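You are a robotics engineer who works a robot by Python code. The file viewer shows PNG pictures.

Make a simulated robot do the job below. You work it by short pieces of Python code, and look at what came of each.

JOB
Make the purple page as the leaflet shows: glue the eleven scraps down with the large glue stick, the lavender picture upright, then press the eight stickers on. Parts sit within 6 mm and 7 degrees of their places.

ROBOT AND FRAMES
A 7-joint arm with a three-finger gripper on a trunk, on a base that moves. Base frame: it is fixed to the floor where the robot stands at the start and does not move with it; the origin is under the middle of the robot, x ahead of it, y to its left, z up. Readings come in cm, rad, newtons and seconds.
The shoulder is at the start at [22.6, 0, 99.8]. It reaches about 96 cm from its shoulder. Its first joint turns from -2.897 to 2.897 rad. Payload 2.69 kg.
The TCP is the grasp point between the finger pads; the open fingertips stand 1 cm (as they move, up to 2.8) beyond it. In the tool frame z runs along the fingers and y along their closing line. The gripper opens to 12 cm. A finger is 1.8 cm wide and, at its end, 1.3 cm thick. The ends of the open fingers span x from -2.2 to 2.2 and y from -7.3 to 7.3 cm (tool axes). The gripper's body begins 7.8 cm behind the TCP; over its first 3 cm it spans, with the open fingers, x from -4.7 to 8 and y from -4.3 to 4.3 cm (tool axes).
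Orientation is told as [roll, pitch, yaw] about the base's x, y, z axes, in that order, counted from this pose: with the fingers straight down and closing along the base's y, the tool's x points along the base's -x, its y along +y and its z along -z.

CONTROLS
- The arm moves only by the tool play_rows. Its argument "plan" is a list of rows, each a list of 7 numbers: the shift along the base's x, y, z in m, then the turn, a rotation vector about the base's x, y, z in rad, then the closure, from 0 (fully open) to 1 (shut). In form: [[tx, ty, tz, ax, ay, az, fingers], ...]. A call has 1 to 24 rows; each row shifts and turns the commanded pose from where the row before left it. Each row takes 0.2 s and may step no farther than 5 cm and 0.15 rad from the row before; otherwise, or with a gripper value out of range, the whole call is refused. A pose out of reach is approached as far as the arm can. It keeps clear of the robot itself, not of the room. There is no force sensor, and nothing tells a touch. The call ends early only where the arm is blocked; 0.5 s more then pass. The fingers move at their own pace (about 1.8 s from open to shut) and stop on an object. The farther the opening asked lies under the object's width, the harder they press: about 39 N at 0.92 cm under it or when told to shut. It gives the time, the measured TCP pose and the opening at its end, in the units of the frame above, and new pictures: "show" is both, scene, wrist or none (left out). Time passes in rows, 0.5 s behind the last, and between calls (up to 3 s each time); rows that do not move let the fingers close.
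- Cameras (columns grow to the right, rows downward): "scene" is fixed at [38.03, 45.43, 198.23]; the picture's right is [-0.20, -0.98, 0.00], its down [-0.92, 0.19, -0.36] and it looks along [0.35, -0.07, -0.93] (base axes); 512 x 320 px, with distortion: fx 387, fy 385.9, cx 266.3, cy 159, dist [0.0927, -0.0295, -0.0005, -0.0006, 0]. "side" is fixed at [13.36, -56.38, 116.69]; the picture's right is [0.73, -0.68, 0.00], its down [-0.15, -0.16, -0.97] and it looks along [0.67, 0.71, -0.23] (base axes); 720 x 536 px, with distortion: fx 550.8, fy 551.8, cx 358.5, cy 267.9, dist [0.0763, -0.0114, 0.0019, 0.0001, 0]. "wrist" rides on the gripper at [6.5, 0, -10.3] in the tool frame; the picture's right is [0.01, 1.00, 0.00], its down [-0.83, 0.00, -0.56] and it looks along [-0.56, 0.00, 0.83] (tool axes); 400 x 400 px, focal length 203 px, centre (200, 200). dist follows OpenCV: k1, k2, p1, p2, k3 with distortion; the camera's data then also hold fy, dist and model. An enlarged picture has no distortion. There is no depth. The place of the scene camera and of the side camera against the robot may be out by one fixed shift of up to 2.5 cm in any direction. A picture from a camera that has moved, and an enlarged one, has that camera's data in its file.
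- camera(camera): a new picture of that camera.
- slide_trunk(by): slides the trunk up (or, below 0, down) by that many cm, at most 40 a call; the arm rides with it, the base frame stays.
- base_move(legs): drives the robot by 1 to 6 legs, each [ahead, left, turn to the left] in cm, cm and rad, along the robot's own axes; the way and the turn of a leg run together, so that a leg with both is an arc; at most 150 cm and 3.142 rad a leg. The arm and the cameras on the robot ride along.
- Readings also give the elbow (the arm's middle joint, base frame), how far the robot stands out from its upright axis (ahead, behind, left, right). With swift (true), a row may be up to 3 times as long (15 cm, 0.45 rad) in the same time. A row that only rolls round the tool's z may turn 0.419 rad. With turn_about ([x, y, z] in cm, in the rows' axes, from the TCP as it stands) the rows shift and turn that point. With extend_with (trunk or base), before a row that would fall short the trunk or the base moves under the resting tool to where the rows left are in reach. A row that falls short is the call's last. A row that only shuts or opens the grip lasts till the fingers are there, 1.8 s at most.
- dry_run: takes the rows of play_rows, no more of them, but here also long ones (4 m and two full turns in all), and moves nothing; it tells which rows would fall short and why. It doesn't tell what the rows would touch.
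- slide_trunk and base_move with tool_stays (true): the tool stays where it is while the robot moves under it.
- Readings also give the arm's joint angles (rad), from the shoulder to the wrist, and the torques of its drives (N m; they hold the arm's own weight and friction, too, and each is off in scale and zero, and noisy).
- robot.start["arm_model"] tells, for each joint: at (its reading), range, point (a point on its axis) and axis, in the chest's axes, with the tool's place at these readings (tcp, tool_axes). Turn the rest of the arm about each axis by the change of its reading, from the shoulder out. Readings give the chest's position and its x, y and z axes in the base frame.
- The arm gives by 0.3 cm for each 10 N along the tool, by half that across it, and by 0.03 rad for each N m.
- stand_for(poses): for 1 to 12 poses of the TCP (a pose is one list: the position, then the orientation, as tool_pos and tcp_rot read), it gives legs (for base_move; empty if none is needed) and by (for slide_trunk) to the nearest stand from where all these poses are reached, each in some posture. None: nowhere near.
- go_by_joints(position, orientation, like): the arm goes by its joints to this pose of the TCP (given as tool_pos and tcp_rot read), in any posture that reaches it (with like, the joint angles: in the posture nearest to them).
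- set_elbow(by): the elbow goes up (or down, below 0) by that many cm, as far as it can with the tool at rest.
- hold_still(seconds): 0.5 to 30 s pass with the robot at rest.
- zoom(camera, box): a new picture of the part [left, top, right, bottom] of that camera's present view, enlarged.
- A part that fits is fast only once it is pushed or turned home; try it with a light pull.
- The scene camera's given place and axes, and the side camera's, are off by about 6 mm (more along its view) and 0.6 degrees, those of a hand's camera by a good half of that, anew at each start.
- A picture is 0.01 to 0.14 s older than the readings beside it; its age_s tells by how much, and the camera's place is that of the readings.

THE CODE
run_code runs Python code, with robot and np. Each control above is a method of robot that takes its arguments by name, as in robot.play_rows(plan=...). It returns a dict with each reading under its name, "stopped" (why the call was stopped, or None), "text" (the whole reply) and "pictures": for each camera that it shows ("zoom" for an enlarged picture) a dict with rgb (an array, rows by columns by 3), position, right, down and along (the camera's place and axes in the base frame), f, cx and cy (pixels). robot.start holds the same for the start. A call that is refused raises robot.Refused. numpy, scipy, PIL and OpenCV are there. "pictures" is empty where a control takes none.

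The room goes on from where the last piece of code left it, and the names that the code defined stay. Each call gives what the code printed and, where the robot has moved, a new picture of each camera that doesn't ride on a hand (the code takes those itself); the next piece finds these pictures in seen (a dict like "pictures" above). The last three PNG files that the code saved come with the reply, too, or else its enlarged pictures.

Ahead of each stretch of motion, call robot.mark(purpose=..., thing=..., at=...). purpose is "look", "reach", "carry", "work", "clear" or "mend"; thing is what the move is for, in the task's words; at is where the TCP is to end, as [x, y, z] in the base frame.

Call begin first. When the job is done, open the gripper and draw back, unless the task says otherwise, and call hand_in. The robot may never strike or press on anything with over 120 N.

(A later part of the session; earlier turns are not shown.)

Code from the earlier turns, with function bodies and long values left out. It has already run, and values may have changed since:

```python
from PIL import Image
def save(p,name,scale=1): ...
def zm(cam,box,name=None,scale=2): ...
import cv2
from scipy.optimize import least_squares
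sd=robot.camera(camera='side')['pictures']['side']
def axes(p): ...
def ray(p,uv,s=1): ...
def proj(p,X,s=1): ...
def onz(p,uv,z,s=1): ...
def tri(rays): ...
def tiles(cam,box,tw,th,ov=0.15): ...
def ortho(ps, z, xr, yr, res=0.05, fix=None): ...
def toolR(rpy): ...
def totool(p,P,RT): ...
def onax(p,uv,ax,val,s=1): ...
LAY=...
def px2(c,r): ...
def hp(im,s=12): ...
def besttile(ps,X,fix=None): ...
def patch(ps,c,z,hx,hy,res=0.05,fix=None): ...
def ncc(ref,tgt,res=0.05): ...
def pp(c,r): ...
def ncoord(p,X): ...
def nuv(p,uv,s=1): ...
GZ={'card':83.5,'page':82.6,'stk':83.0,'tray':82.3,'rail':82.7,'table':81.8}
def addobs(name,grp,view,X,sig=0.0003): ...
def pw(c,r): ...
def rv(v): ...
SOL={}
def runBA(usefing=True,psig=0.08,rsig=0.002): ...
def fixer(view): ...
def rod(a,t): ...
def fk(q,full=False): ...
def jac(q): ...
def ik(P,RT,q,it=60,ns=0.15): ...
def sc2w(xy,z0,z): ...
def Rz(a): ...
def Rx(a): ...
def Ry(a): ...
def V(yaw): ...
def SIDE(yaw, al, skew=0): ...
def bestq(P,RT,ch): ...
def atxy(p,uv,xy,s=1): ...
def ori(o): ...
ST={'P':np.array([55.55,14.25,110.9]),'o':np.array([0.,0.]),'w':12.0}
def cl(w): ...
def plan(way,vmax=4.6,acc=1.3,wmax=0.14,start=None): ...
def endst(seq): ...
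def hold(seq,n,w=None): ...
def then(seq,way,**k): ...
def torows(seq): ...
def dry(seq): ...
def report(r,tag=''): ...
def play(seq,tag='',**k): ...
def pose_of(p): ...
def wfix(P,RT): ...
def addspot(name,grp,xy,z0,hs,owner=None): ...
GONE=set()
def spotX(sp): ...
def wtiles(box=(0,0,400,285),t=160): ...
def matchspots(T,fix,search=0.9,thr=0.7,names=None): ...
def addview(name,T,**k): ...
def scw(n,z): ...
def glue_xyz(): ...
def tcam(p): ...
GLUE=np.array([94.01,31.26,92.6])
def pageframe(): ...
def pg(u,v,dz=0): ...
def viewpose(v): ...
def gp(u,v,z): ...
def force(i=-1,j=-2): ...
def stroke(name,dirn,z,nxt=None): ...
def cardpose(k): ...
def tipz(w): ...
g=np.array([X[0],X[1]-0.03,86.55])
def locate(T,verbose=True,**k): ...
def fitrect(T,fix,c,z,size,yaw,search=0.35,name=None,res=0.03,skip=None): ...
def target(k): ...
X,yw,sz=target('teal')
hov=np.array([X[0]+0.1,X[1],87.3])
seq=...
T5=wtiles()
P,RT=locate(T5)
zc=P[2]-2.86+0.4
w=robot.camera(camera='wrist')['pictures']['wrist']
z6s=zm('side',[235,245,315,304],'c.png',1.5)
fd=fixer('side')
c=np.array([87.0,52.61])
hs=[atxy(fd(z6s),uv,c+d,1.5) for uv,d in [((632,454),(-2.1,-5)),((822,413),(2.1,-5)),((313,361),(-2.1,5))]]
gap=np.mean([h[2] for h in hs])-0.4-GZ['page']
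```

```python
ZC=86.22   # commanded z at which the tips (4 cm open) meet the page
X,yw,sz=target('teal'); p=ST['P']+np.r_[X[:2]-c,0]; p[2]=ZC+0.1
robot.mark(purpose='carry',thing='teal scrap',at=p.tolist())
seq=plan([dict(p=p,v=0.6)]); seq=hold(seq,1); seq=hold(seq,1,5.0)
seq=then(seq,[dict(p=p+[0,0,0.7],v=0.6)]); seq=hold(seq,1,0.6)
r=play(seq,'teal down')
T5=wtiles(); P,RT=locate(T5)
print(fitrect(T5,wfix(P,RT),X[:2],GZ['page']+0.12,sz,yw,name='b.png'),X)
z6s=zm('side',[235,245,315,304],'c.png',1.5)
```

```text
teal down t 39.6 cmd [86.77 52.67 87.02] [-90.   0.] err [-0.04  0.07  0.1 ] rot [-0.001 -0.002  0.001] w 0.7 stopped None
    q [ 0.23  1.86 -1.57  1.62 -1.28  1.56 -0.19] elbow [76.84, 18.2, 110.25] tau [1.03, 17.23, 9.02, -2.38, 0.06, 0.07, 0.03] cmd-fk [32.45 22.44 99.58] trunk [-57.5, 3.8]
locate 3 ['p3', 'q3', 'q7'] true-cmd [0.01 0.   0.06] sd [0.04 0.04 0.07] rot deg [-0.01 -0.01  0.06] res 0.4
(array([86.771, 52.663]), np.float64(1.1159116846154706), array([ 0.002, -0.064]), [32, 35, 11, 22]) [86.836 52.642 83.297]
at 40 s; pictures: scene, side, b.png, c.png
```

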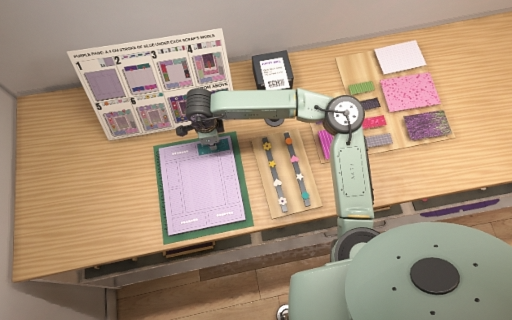

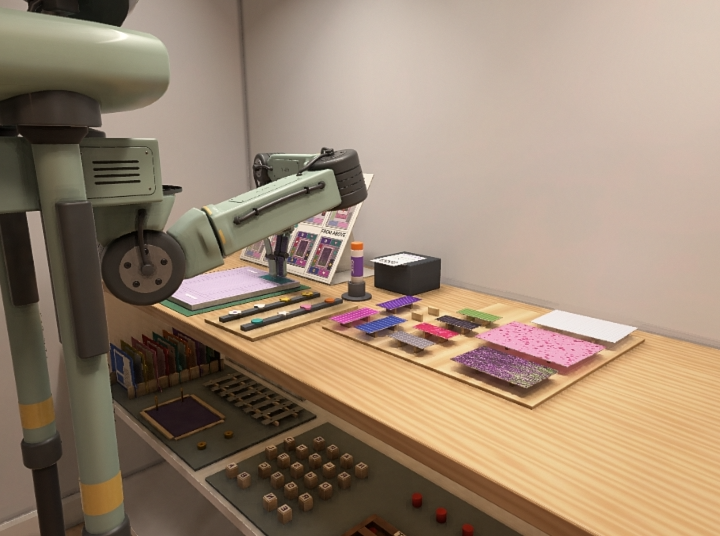

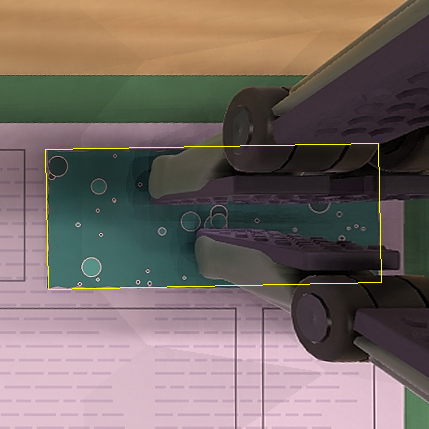

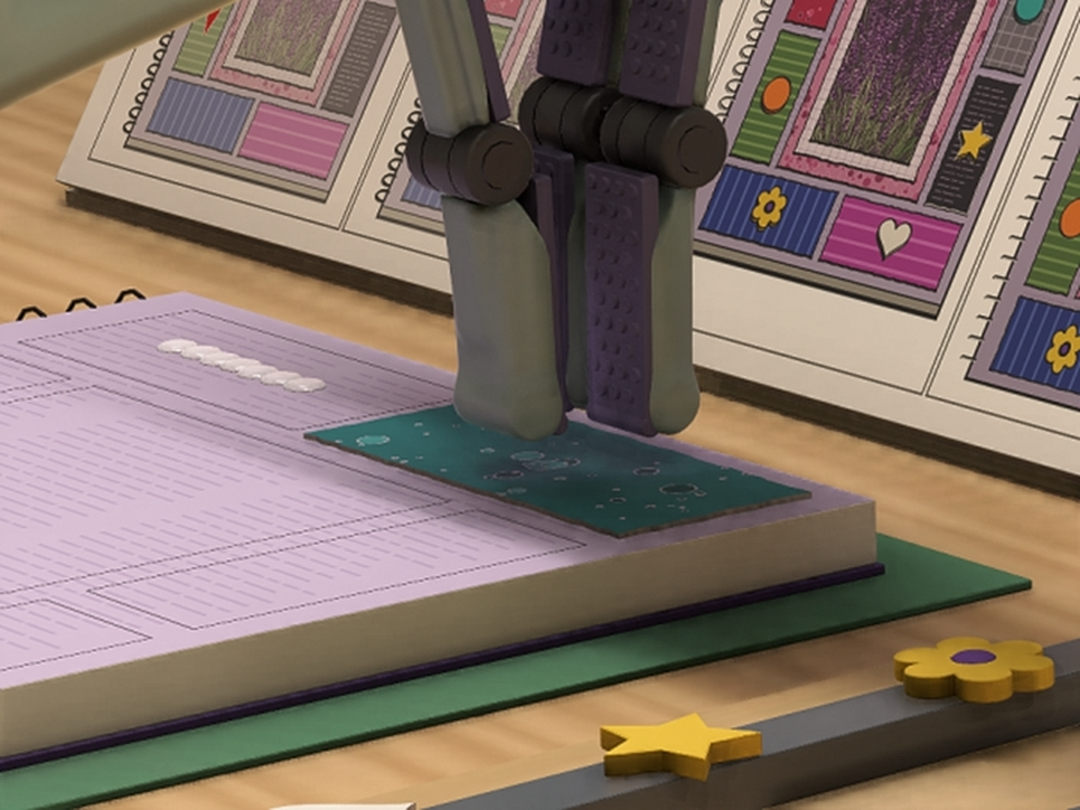

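```python
p=ST['P'].copy(); p[2]=85.85
robot.mark(purpose='work',thing='press the teal scrap down',at=p.tolist())
seq=plan([dict(p=p,v=0.4)]); seq=hold(seq,4)
r=play(seq,'teal press'); print('F',force())
z7s=zm('side',[235,245,315,304],'c.png',1.5)
T5=wtiles(); P,RT=locate(T5)
print(fitrect(T5,wfix(P,RT),X[:2],GZ['page']+0.12,sz,yw,name='b.png'),X)
```

```text
teal press t 41.1 cmd [86.77 52.67 85.85] [-90.   0.] err [-0.02  0.03  0.51] rot [ 0.    -0.004  0.   ] w 0.7 stopped None
    q [ 0.23  1.85 -1.58  1.63 -1.29  1.55 -0.18] elbow [77.13, 17.95, 109.84] tau [0.53, 14.67, 6.77, -1.43, 0.08, -0.21, 0.07] cmd-fk [32.36 22.42 99.18] trunk [-57.5, 3.8]
F [-0.064 -1.218  6.975]
locate 3 ['p3', 'q3', 'q7'] true-cmd [-0.   -0.03  0.4 ] sd [0.05 0.04 0.08] rot deg [-0.03  0.05  0.09] res 1.2
(array([86.712, 52.675]), np.float64(0.5754550685209698), array([-0.049, -0.125]), [38, 40, 15, 23]) [86.836 52.642 83.297]
at 41 s; pictures: scene, side, c.png, b.png
```

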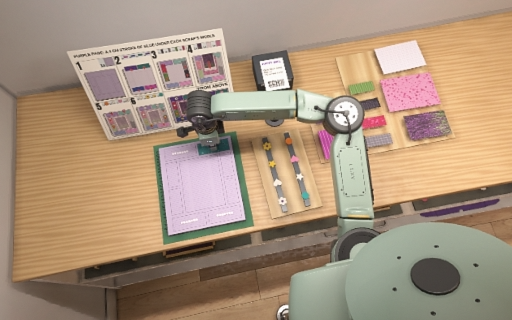

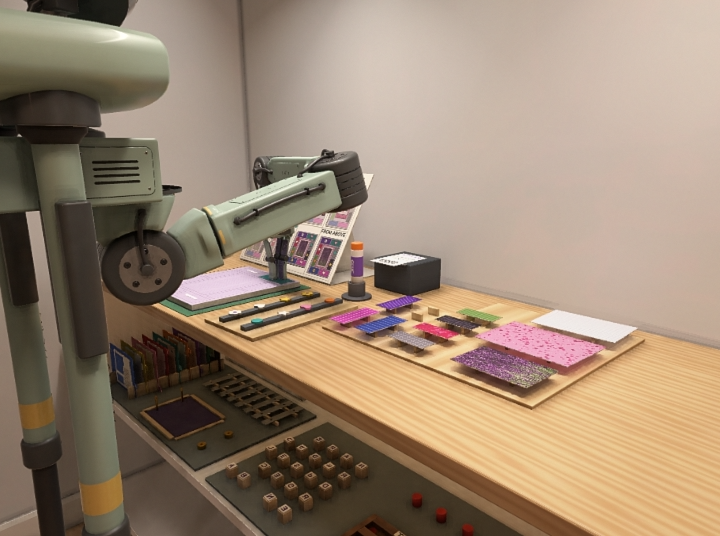

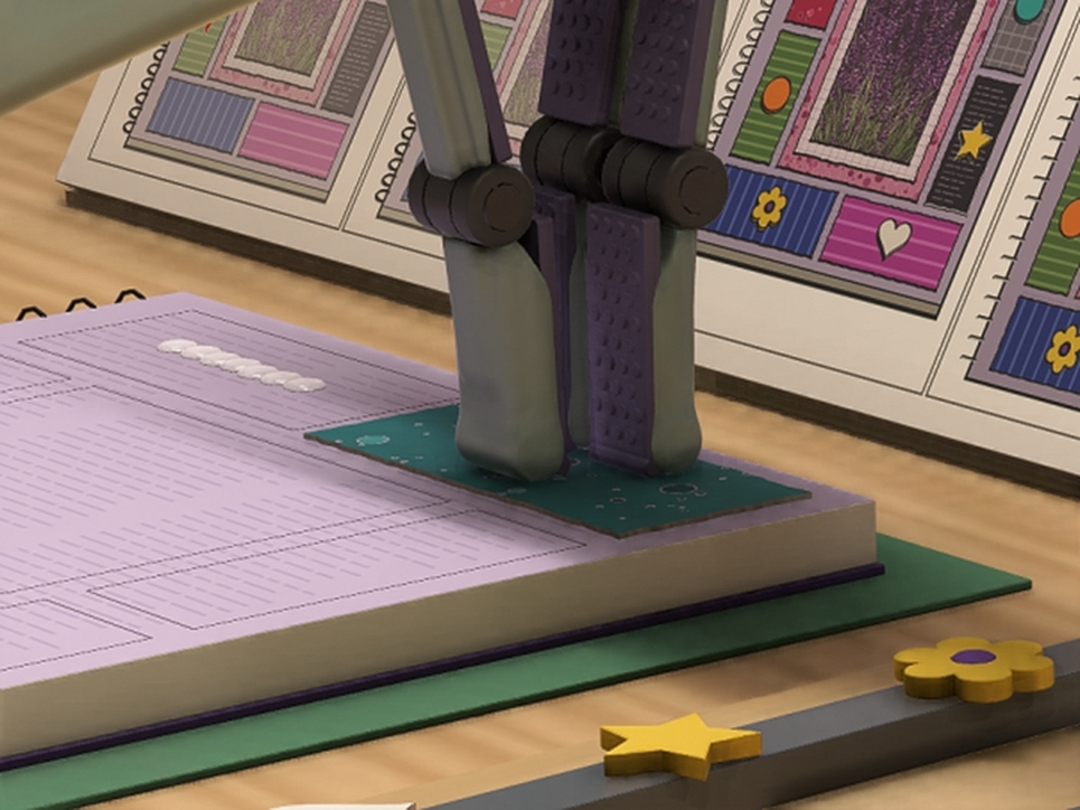

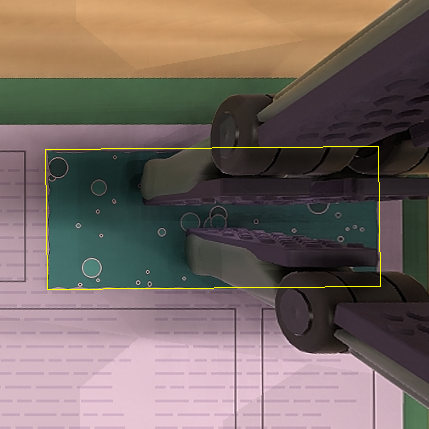

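```python
p=ST['P'].copy(); p[2]=86.05
robot.mark(purpose='work',thing='check that the teal scrap holds',at=(p+[0.5,0,0]).tolist())
seq=plan([dict(p=p+[0.05,0,0],v=0.3),dict(p=p+[0.5,0,0],v=0.25)])
r=play(seq,'teal rub'); print('F',force(-1,-3))
z8s=zm('side',[235,245,315,304],'c.png',1.5)
T5=wtiles(); P,RT=locate(T5)
print(fitrect(T5,wfix(P,RT),X[:2],GZ['page']+0.12,sz,yw,name='b.png'),X)
```

```text
teal rub t 42.2 cmd [87.27 52.67 86.05] [-90.   0.] err [-0.11 -0.1   0.32] rot [-0.     0.001  0.   ] w 0.7 stopped None
    q [ 0.23  1.85 -1.58  1.61 -1.29  1.55 -0.19] elbow [76.77, 17.97, 109.75] tau [1.96, 15.81, 7.52, -2.3, -0.55, -0.22, 0.02] cmd-fk [32.52 22.43 99.37] trunk [-57.5, 3.8]
F [-2.637 -0.642  4.674]
locate 3 ['p3', 'q3', 'q7'] true-cmd [-0.13  0.05  0.28] sd [0.04 0.04 0.07] rot deg [-0.03  0.05  0.06] res 0.7
(array([86.683, 52.642]), np.float64(-0.6383048399258484), array([-0.052, -0.07 ]), [44, 21, 14, 23]) [86.836 52.642 83.297]
at 42 s; pictures: scene, side, c.png, b.png
```

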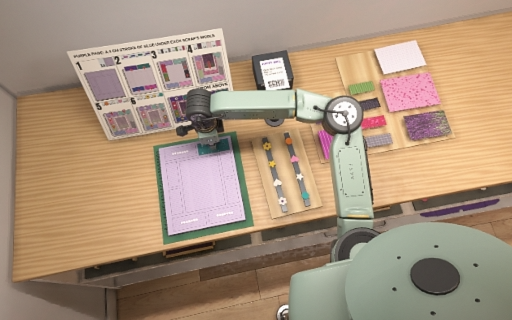

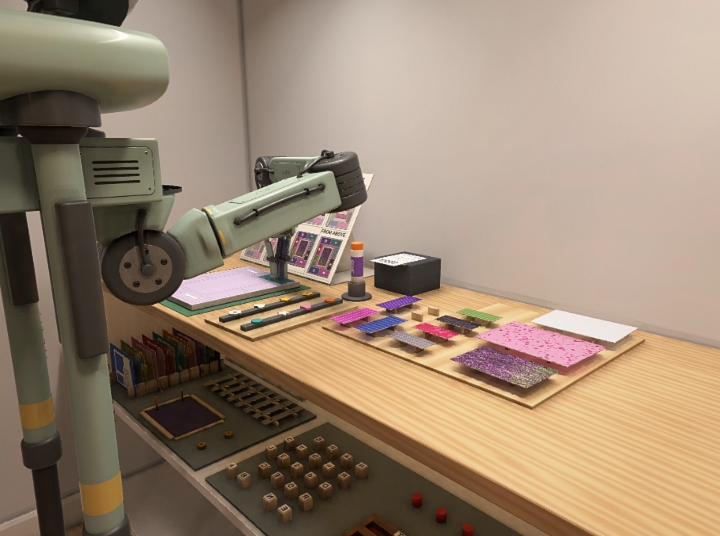

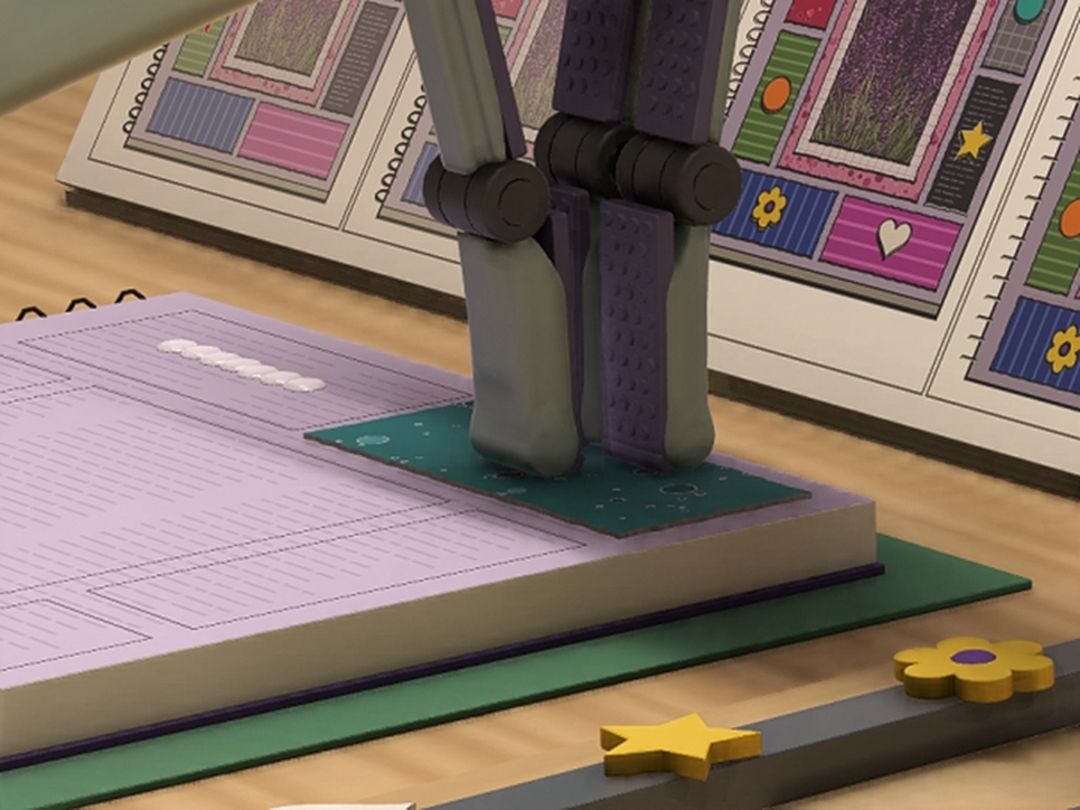

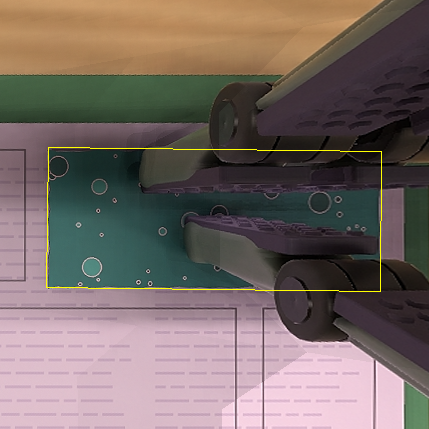

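```python
PLACED={}
def pick(k,yaw0,wid,via,zg=86.57,wopen=None,first=3.0):
    X,yw=cardpose(k); g=np.array([X[0],X[1]-0.03,zg]); wopen=wopen or wid+1.2
    way=[dict(p=ST['P']+[0,0,first+1.5],r=first,o=ST['o'])]+[dict(p=v,r=12) for v in via]+[dict(p=g+[0,0,4.6],r=2.6,o=(yw+yaw0,0)),dict(p=g+[0,0,1.2],v=2),dict(p=g,v=1.0)]
    way[1]['w0']=wopen
    seq=plan(way); seq=hold(seq,1); seq=hold(seq,1,wid-0.5)
    dry(seq); print('clear of stick',round(min(np.linalg.norm(p[:2]-GLUE[:2]) for p,o,w in seq),1))
    robot.mark(purpose='reach',thing=k+' scrap',at=g.tolist())
    r=play(seq,k+' grip'); GONE.add(k)
    assert abs(r['gripper_width']-wid)<0.2,'width'
    return r
def sidez(X,name,w=80,sc=1.5):
    uv=proj(fixer('side')(sd),X); h=w*0.744
    return zm('side',[int(uv[0]-w/2),int(uv[1]-h/2),int(uv[0]+w/2),int(uv[1]+h/2)],name,sc)
def carry(k,yaw1,via,zh=87.3,depth=0.38,tip=2.86):
    X,yw,sz=target(k); hov=np.array([X[0],X[1],zh])
    seq=plan([dict(p=ST['P']+[0,0,4.5],r=3,o=ST['o'])]+[dict(p=v,r=12) for v in via]+[dict(p=hov+[0,0,3],r=2.5,o=(yw+yaw1,0)),dict(p=hov,v=1.5)])
    dry(seq); print('clear of stick',round(min(np.linalg.norm(p[:2]-GLUE[:2]) for p,o,w in seq),1))
    robot.mark(purpose='carry',thing=k+' scrap',at=hov.tolist())
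    r=play(seq,k+' over')
    T=wtiles(); P,RT=locate(T)
    f=fitrect(T,wfix(P,RT),P[:2],P[2]-tip+depth,sz,yw,name='b.png'); print('held at',f,'target',X,'tool',P)
    return P,RT,f,r
pick('purple',0,4.2,[[80,29,91.5]])
sidez(cardpose('purple')[0],'a.png')
P,RT,f,r=carry('purple',-90,[[80,31,91.5]])
zs=sidez(target('purple')[0],'c.png')
```

```text
19 rows; max step 3.45 0.139
every row is in reach
clear of stick 11.1
purple grip t 46.7 cmd [92.63 16.78 86.57] [0.2 0. ] err [ 0.1  -0.04  0.11] rot [ 0.003 -0.003  0.   ] w 4.17 stopped None
    q [ 1.    1.74 -1.45  1.75 -1.38  1.65 -2.38] elbow [64.41, -5.55, 106.43] tau [1.17, 16.6, 9.23, -1.79, 0.08, 0.09, 0.04] cmd-fk [32.44 22.36 99.72] trunk [-57.5, 3.8]
17 rows; max step 4.19 0.134
every row is in reach
clear of stick 10.5
purple over t 50.5 cmd [86.83 63.24 87.3 ] [-90.   0.] err [-0.08 -0.04  0.06] rot [-0.003 -0.001  0.001] w 4.17 stopped None
    q [-0.08  1.86 -1.64  1.32 -1.27  1.58 -0.19] elbow [76.72, 28.47, 109.7] tau [1.34, 19.8, 9.18, -2.03, 0.02, 0.01, 0.05] cmd-fk [32.53 22.48 99.48] trunk [-57.5, 3.8]
locate 2 ['p9', 'q9'] true-cmd [-0.11 -0.03  0.2 ] sd [0.05 0.04 0.08] rot deg [-0.03  0.06  0.01] res 0.1
held at (array([86.712, 63.332]), np.float64(0.18979182891360385), array([-0.1  , -0.004]), [48, 38, 18, 16]) target [86.831 63.242 83.297] tool [86.718 63.216 87.497]
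at 51 s; pictures: scene, side, a.png, b.png, c.png
```

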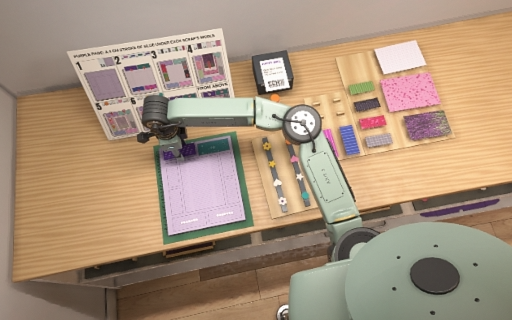

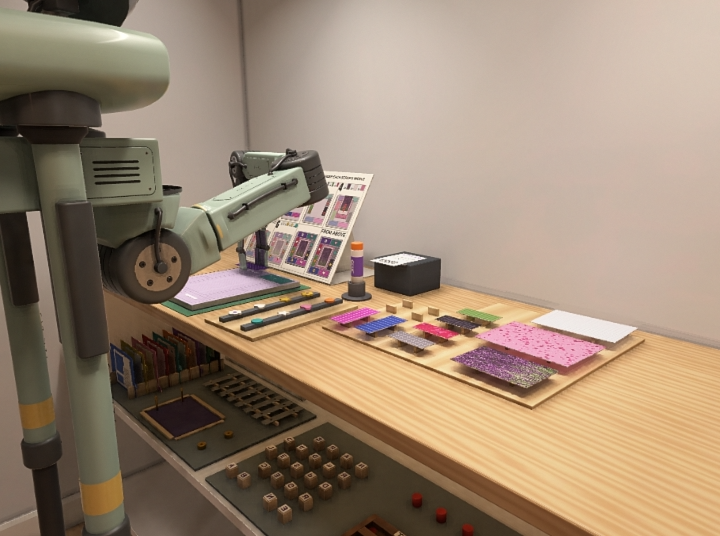

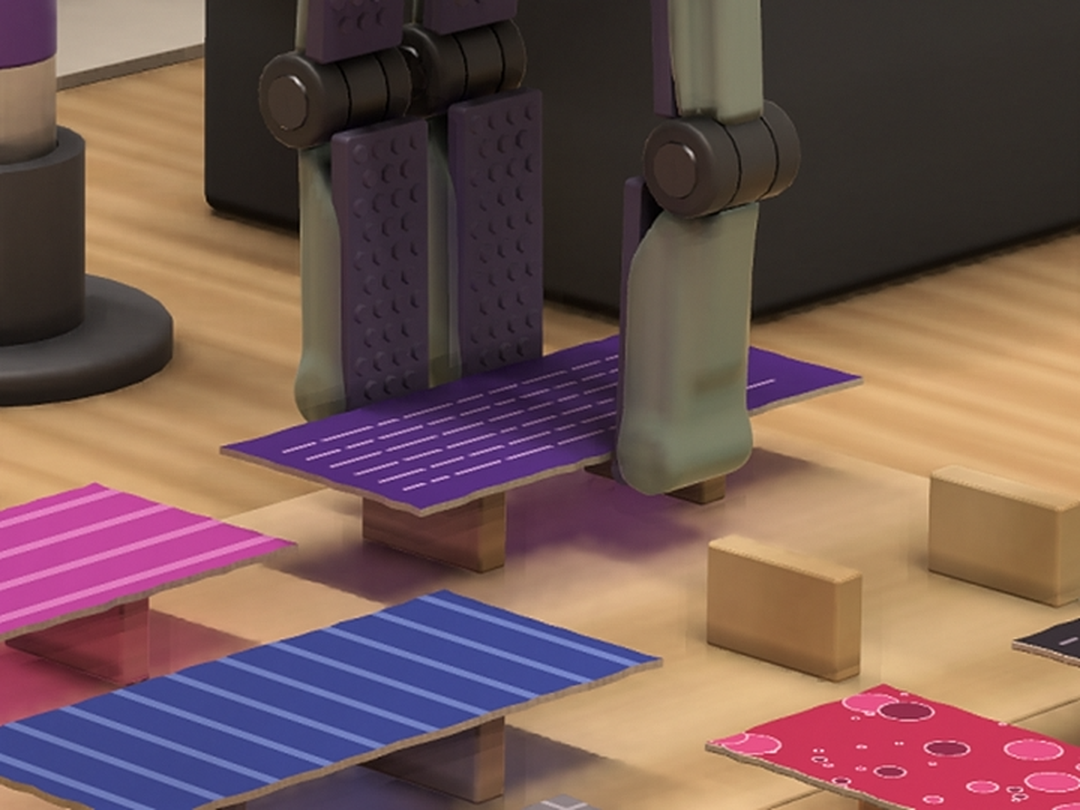

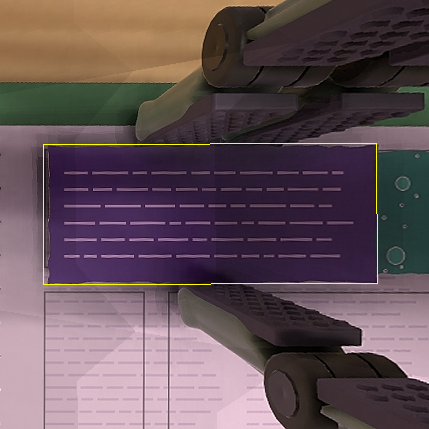

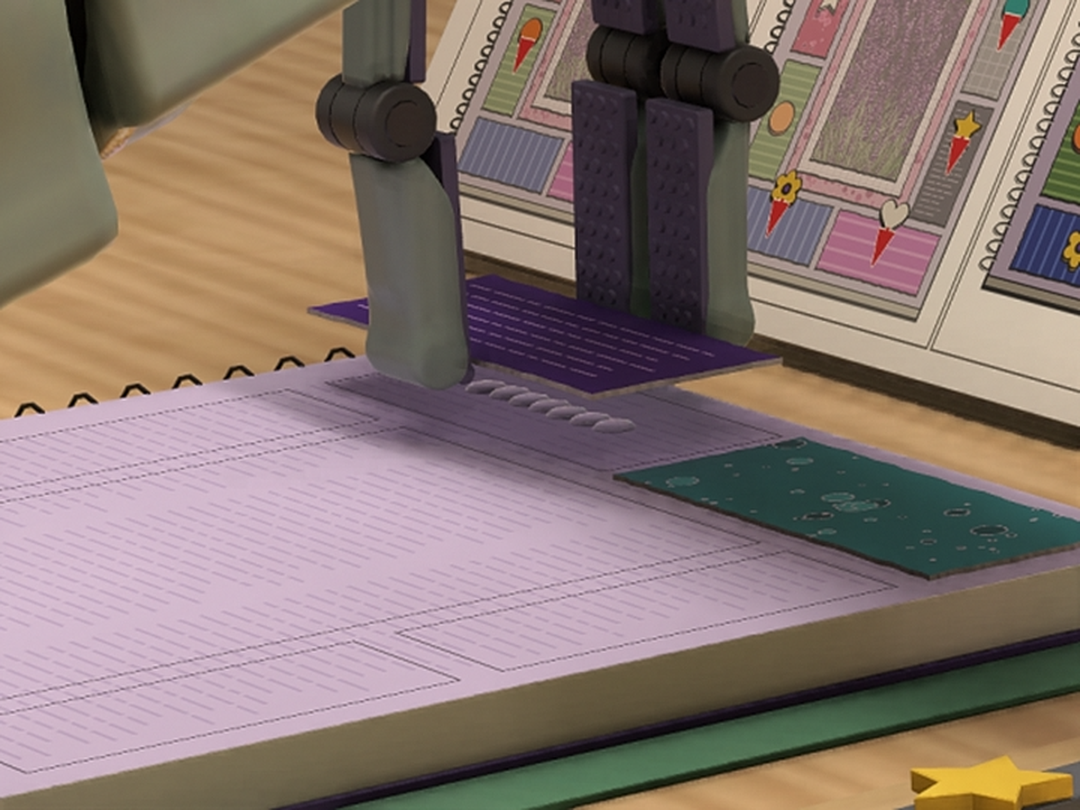

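```python
def setdown(k,P,wid,cxy=None,dyaw=0,zrel=86.40,lay=1,tol=0.3):
    X,yw,sz=target(k); off=P-ST['P']; off[2]=np.clip(off[2],-0.1,0.15)
    cxy=P[:2] if cxy is None else cxy
    p=ST['P']+np.r_[X[:2]-cxy,0]; p[2]=zrel-off[2]
    robot.mark(purpose='carry',thing=k+' scrap',at=p.tolist())
    seq=plan([dict(p=p,v=0.6,o=ST['o']+[dyaw,0])]); seq=hold(seq,1); seq=hold(seq,1,wid+0.8)
    seq=then(seq,[dict(p=p+[0,0,0.7],v=0.6)]); seq=hold(seq,1,0.6)
    r=play(seq,k+' down')
    T=wtiles(); P2,RT=locate(T)
    f=fitrect(T,wfix(P2,RT),X[:2],GZ['page']+0.12*lay,sz,yw,name='b.png',search=0.45); print('lies at',f,'off',f[0]-X[:2])
    assert np.linalg.norm(f[0]-X[:2])<tol and abs(f[1]-yw)<3,'look first'
    return press(k,off[2],lay)
def press(k,oz,lay=1):
    p=ST['P'].copy(); p[2]=85.80+0.12*(lay-1)-oz
    robot.mark(purpose='work',thing=f'press the {k} scrap down',at=p.tolist())
    seq=plan([dict(p=p,v=0.5)]); seq=hold(seq,4)
    r=play(seq,k+' press'); print('F',force()); PLACED[k]=r['time_s']
setdown('purple',P,4.2)
zs=sidez(target('purple')[0],'c.png')
```

```text
purple down t 53.4 cmd [86.94 63.27 86.95] [-90.   0.] err [0.11 0.13 0.31] rot [-0.003  0.003  0.003] w 0.61 stopped None
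    q [-0.08  1.85 -1.65  1.3  -1.28  1.58 -0.2 ] elbow [76.69, 28.65, 109.39] tau [0.9, 19.82, 8.77, -2.44, 0.09, 0.07, 0.1] cmd-fk [32.36 22.42 99.51] trunk [-57.5, 3.8]
locate 3 ['p9', 'q6', 'q9'] true-cmd [0.03 0.05 0.13] sd [0.04 0.03 0.06] rot deg [-0.08  0.09  0.1 ] res 0.6
lies at (array([86.932, 63.216]), np.float64(0.554341139434594), array([-0.005, -0.089]), [37, 38, 13, 25]) off [ 0.101 -0.026]
purple press t 54.9 cmd [86.94 63.27 85.65] [-90.   0.] err [0.06 0.11 0.72] rot [ 0.001 -0.005  0.001] w 0.61 stopped None
    q [-0.08  1.84 -1.65  1.32 -1.29  1.56 -0.19] elbow [76.8, 28.57, 109.25] tau [0.61, 15.49, 5.1, -0.67, 0.58, 0.56, 0.12] cmd-fk [32.41 22.37 99.04] trunk [-57.5, 3.8]
F [2.394 1.692 8.965]
at 55 s; pictures: scene, side, b.png, c.png
```

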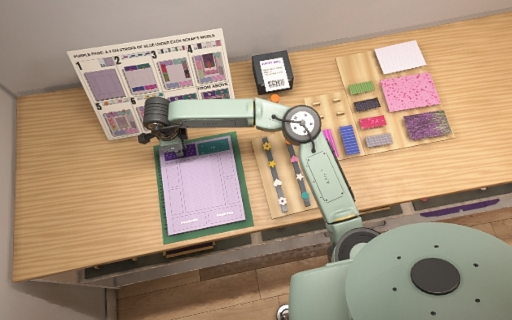

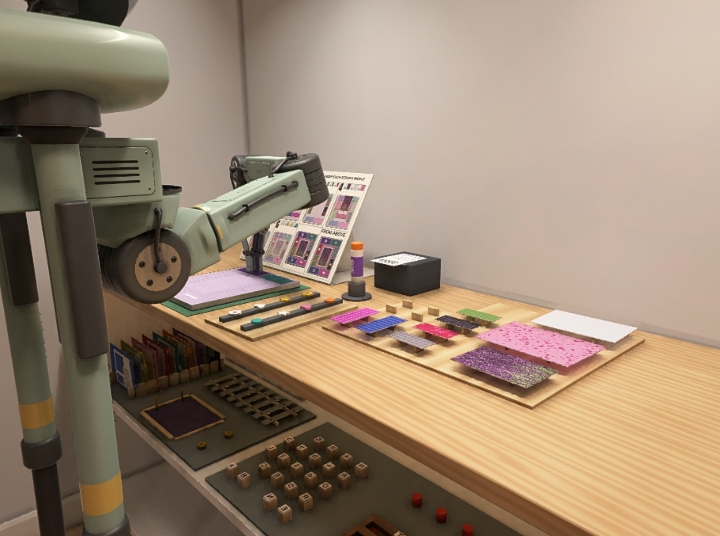

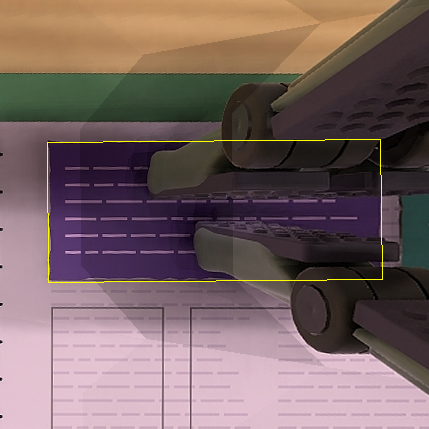

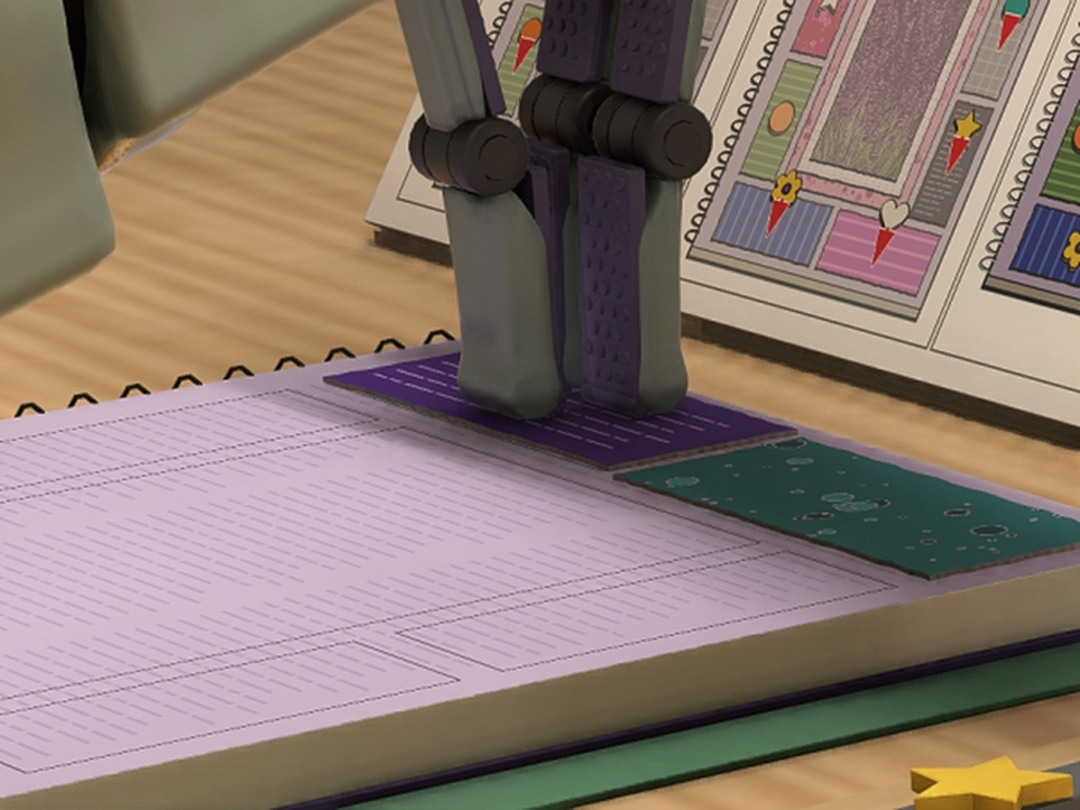

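```python
def half(P): 
    q=P.copy(); q[:2]=(P[:2]+ST['P'][:2])/2; return q
pick('blue',0,4.2,[[81,34,91.5]])
sidez(cardpose('blue')[0],'a.png')
P,RT,f,r=carry('blue',-90,[[72,36,91.5]])
assert np.linalg.norm(f[0]-P[:2])<0.25 and abs(f[1])<2 and abs(r['gripper_width']-4.2)<0.15
setdown('blue',half(P),4.2)
zs=sidez(target('blue')[0],'c.png')
```

```text
20 rows; max step 4.54 0.134
every row is in reach
clear of stick 12.9
blue grip t 59.5 cmd [80.16  9.77 86.57] [-0.5  0. ] err [-0.04  0.02 -0.11] rot [-0.003  0.002  0.003] w 4.18 stopped None
    q [ 1.41  1.74 -1.38  2.13 -1.32  1.65 -2.39] elbow [51.46, -12.1, 106.78] tau [1.11, 13.55, 8.59, -2.13, 0.07, 0.09, 0.05] cmd-fk [32.5  22.39 99.89] trunk [-57.5, 3.8]
18 rows; max step 4.35 0.124
every row is in reach
clear of stick 19.7
blue over t 63.6 cmd [64.43 63.23 87.3 ] [-90.   0.] err [0.09 0.14 0.22] rot [ 0.    -0.002  0.   ] w 4.18 stopped None
    q [-0.09  1.86 -1.48  1.9  -1.27  1.56  0.43] elbow [76.7, 29.23, 110.32] tau [1.5, 14.66, 8.6, -2.52, -0.05, -0.09, 0.01] cmd-fk [32.41 22.33 99.49] trunk [-57.5, 3.8]
locate 4 ['p4', 'p9', 'q2', 'q7'] true-cmd [0.   0.09 0.22] sd [0.03 0.03 0.04] rot deg [ 0.03 -0.01 -0.04] res 0.5
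held at (array([64.423, 63.353]), np.float64(0.20941456070632647), array([-0.082,  0.048]), [44, 40, 25, 21]) target [64.431 63.233 83.297] tool [64.434 63.324 87.524]
blue down t 66.4 cmd [64.43 63.19 86.95] [-90.   0.] err [0.06 0.07 0.29] rot [0.    0.    0.002] w 0.62 stopped None
    q [-0.09  1.86 -1.48  1.9  -1.27  1.56  0.43] elbow [76.57, 29.32, 109.99] tau [0.9, 15.04, 8.76, -2.42, 0.04, 0.03, 0.09] cmd-fk [32.41 22.38 99.44] trunk [-57.5, 3.8]
locate 3 ['p9', 'q7', 'q8'] true-cmd [-0.03  0.02  0.18] sd [0.03 0.03 0.06] rot deg [ 0.01 -0.03  0.01] res 0.3
lies at (array([64.476, 63.18 ]), np.float64(0.009485633356600095), array([-0.096, -0.059]), [40, 36, 13, 25]) off [ 0.045 -0.053]
blue press t 67.9 cmd [64.43 63.19 85.65] [-90.   0.] err [0.1  0.13 0.67] rot [ 0.002 -0.004  0.002] w 0.62 stopped None
    q [-0.09  1.85 -1.5   1.91 -1.29  1.54  0.44] elbow [76.83, 29.35, 109.92] tau [0.51, 11.81, 4.52, -0.78, 0.05, -0.37, 0.08] cmd-fk [32.43 22.35 99.09] trunk [-57.5, 3.8]
F [ 0.787 -1.44  12.673]
at 68 s; pictures: scene, side, a.png, b.png, c.png
```

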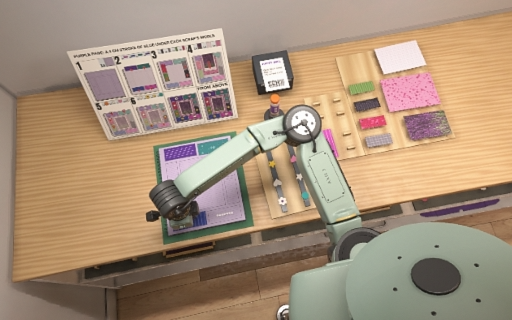

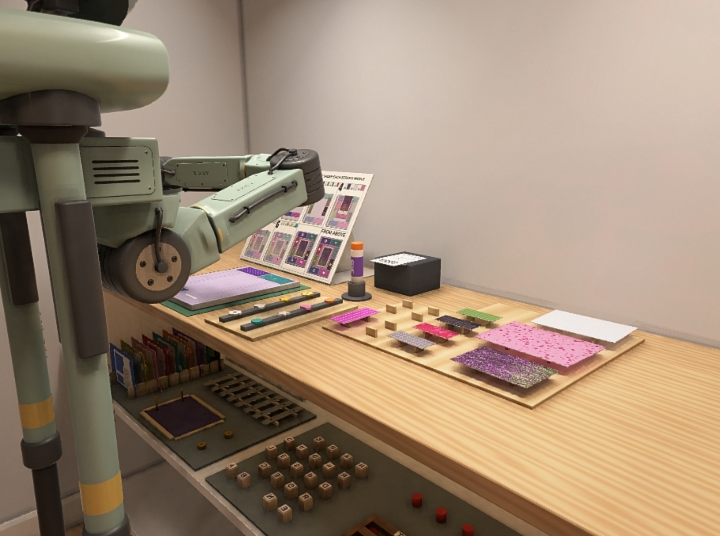

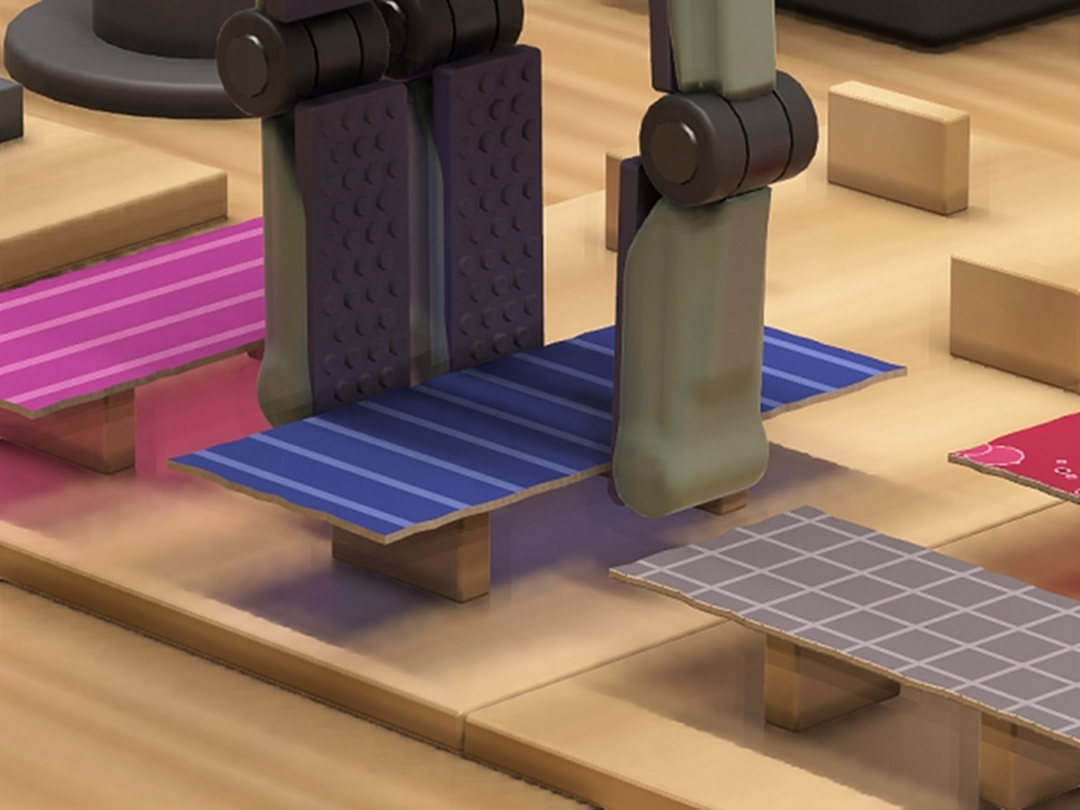

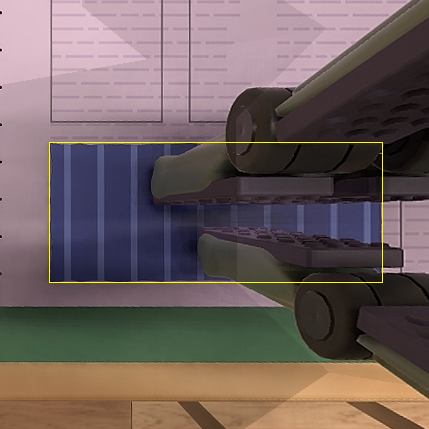

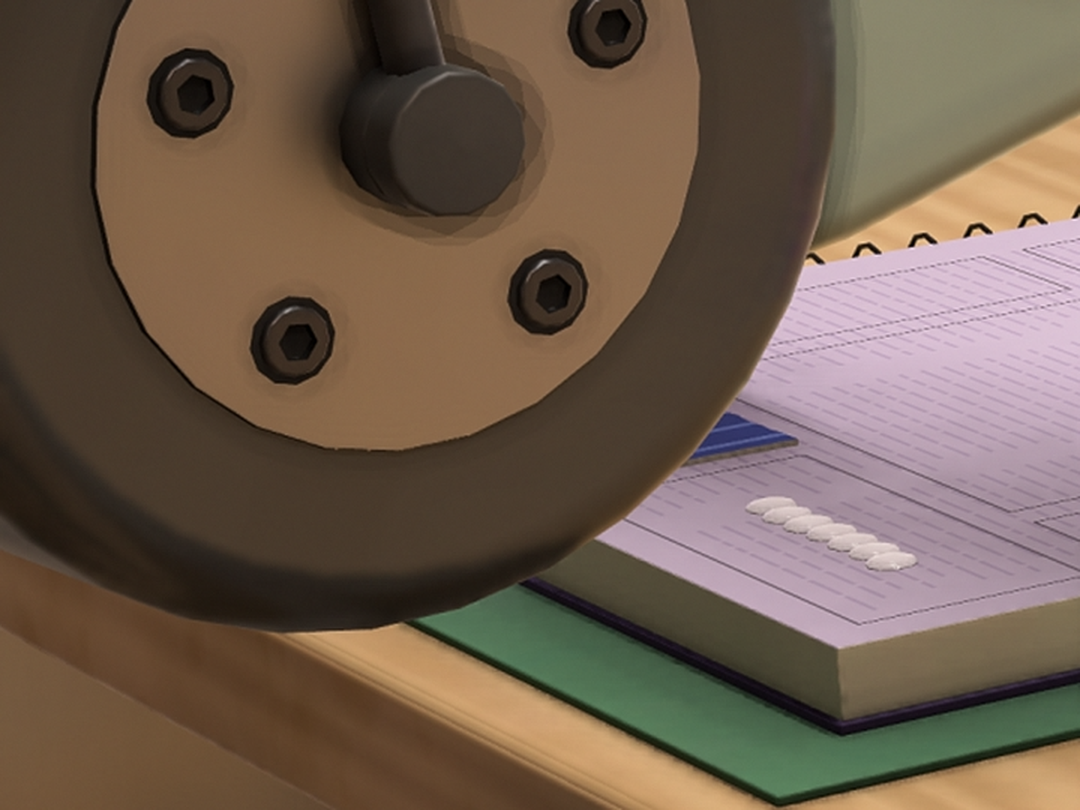

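```python
pick('magenta',0,4.2,[[72,39,91.5]],zg=86.65)
sidez(cardpose('magenta')[0],'a.png')
P,RT,f,r=carry('magenta',-90,[[73,35,91.5]])
assert np.linalg.norm(f[0]-P[:2])<0.25 and abs(f[1])<2 and abs(r['gripper_width']-4.2)<0.15
setdown('magenta',half(P),4.2)
zs=sidez(target('magenta')[0],'c.png')
```

```text
20 rows; max step 4.09 0.135
every row is in reach
clear of stick 18.1
magenta grip t 72.6 cmd [80.16 16.74 86.65] [0.6 0. ] err [-0.02  0.11  0.22] rot [ 0.001  0.    -0.001] w 4.19 stopped None
    q [ 1.26  1.7  -1.34  2.18 -1.32  1.68 -2.2 ] elbow [57.04, -10.55, 105.73] tau [1.34, 13.36, 8.06, -2.02, 0.09, 0.02, 0.12] cmd-fk [32.44 22.38 99.65] trunk [-57.5, 3.8]
16 rows; max step 3.33 0.138
every row is in reach
clear of stick 18.2
magenta over t 76.3 cmd [64.44 52.63 87.3 ] [-90.   0.] err [0.03 0.05 0.15] rot [ 0.    -0.005  0.003] w 4.19 stopped None
    q [ 0.22  1.9  -1.4   2.2  -1.22  1.51  0.43] elbow [76.58, 18.66, 111.71] tau [0.76, 12.09, 7.37, -2.85, -0.02, -0.06, 0.08] cmd-fk [32.51 22.35 99.63] trunk [-57.5, 3.8]
locate 3 ['p3', 'q3', 'q9'] true-cmd [-0.06  0.05  0.17] sd [0.04 0.04 0.07] rot deg [-0.02 -0.05  0.1 ] res 0.6
held at (array([64.374, 52.788]), np.float64(0.09616093352386432), array([-0.157, -0.282]), [26, 53, 15, 25]) target [64.436 52.633 83.297] tool [64.375 52.685 87.473]
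magenta down t 78.9 cmd [64.47 52.61 86.95] [-90.   0.] err [0.07 0.01 0.22] rot [-0.002 -0.005  0.003] w 0.66 stopped None
    q [ 0.22  1.9  -1.41  2.2  -1.22  1.51  0.43] elbow [76.58, 18.66, 111.71] tau [1.13, 12.16, 7.75, -2.93, -0.01, 0.09, 0.12] cmd-fk [32.54 22.39 99.56] trunk [-57.5, 3.8]
locate 3 ['p3', 'q3', 'q9'] true-cmd [-0.05  0.07  0.26] sd [0.04 0.04 0.07] rot deg [-0.04 -0.07  0.12] res 0.7
lies at (array([64.434, 52.582]), np.float64(0.39473451170428253), array([-0.068, -0.025]), [28, 35, 11, 24]) off [-0.002 -0.051]
magenta press t 80.4 cmd [64.47 52.61 85.65] [-90.   0.] err [-0.08  0.08  0.73] rot [ 0.001 -0.006  0.003] w 0.66 stopped None
    q [ 0.21  1.89 -1.43  2.21 -1.24  1.49  0.43] elbow [76.66, 18.74, 111.71] tau [0.6, 10.3, 3.87, -1.26, 0.13, -0.22, 0.07] cmd-fk [32.52 22.35 99.16] trunk [-57.5, 3.8]
F [ 1.027 -0.936 12.498]
at 80 s; pictures: scene, side, a.png, b.png, c.png
```

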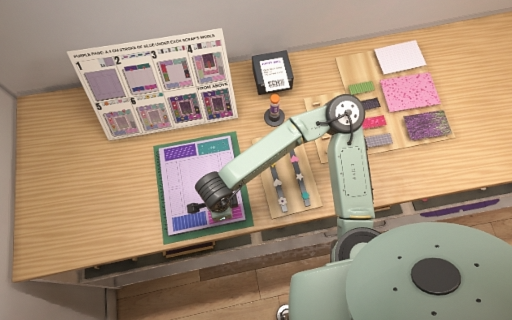

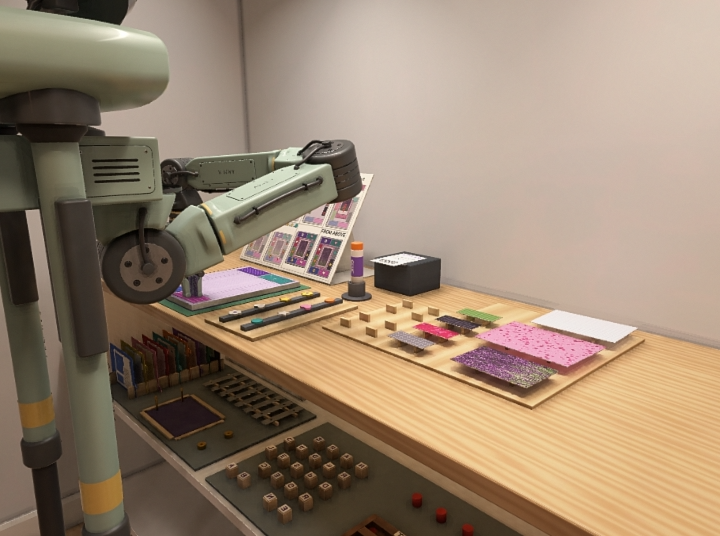

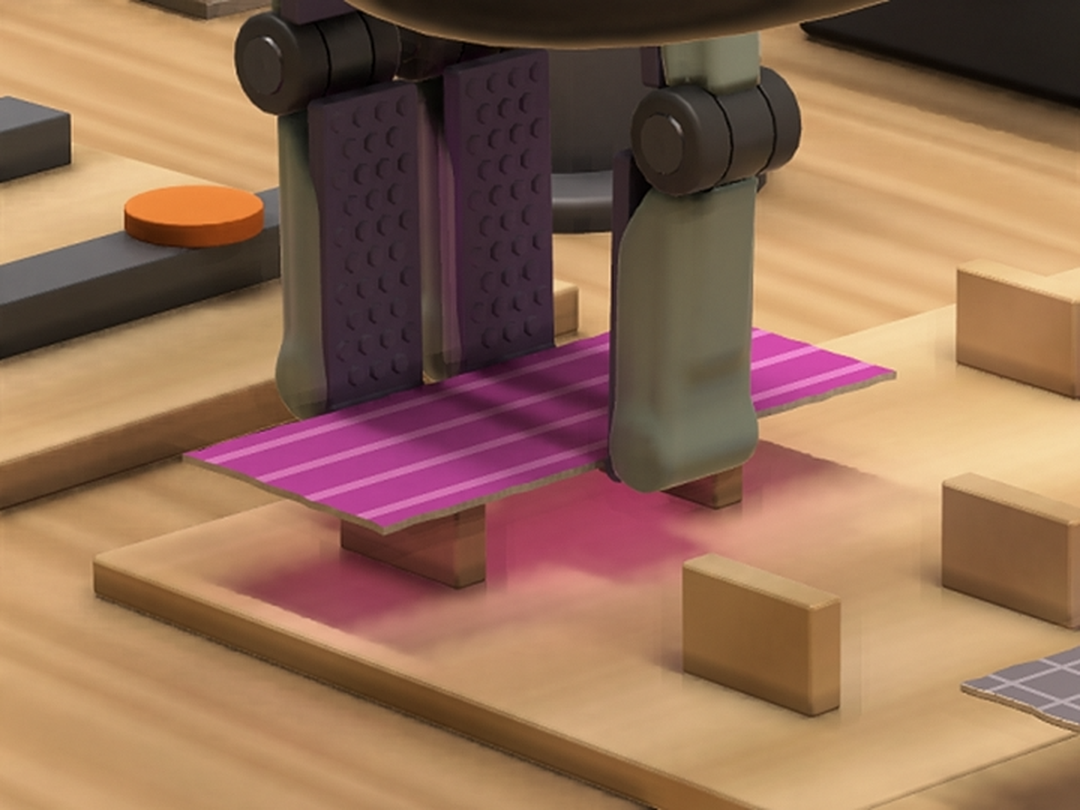

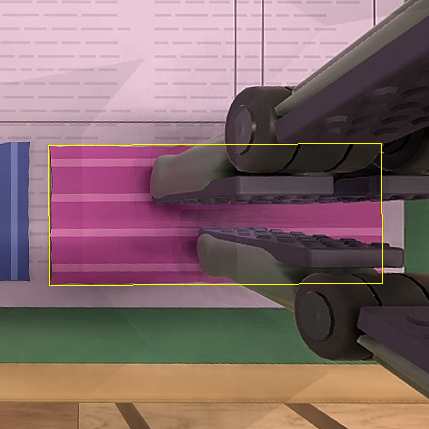

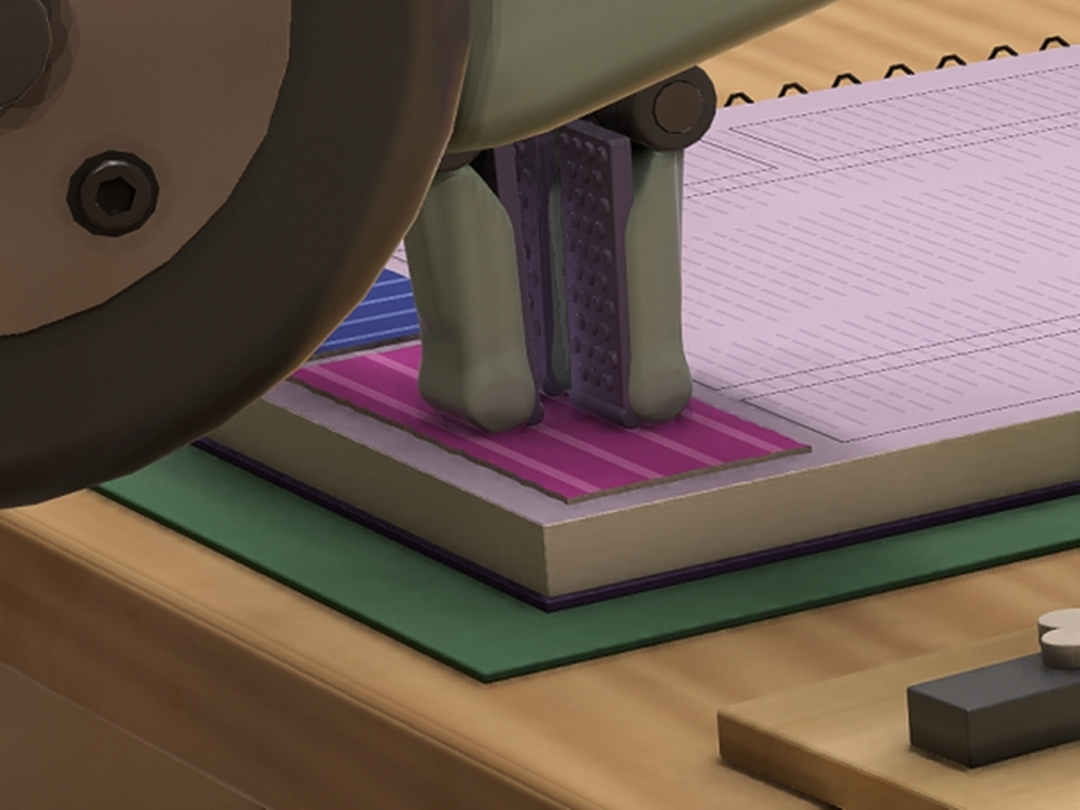

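```python
p=ST['P'].copy(); p[2]=85.98
robot.mark(purpose='work',thing='check that the magenta scrap holds',at=(p+[0.5,0,0]).tolist())
seq=plan([dict(p=p+[0.05,0,0],v=0.3),dict(p=p+[0.5,0,0],v=0.25)])
r=play(seq,'magenta rub'); print('F',force(-1,-3))
zs2=sidez(target('magenta')[0],'c.png')
d=np.abs(zs2['rgb'].astype(int)-zs['rgb'].astype(int)).sum(2); Image.fromarray(np.clip(d*3,0,255).astype(np.uint8)).save('b.png')
print('stick',glue_xyz())
zg1=zm('side',[320,230,400,290],None); zg2=zm('scene',[250,80,335,133],'a.png',2)
```

```text
magenta rub t 81.3 cmd [64.97 52.61 85.98] [-90.   0.] err [-0.29  0.04  0.38] rot [0.001 0.001 0.001] w 0.6 stopped None
    q [ 0.22  1.88 -1.43  2.2  -1.24  1.5   0.42] elbow [76.62, 18.53, 111.19] tau [1.86, 11.36, 5.71, -3.44, -1.04, 0.29, 0.0] cmd-fk [32.71 22.41 99.52] trunk [-57.5, 3.8]
F [-4.175 -1.075  6.785]
stick [93.964 31.264 94.317]
at 81 s; pictures: scene, side, c.png, b.png, a.png
```

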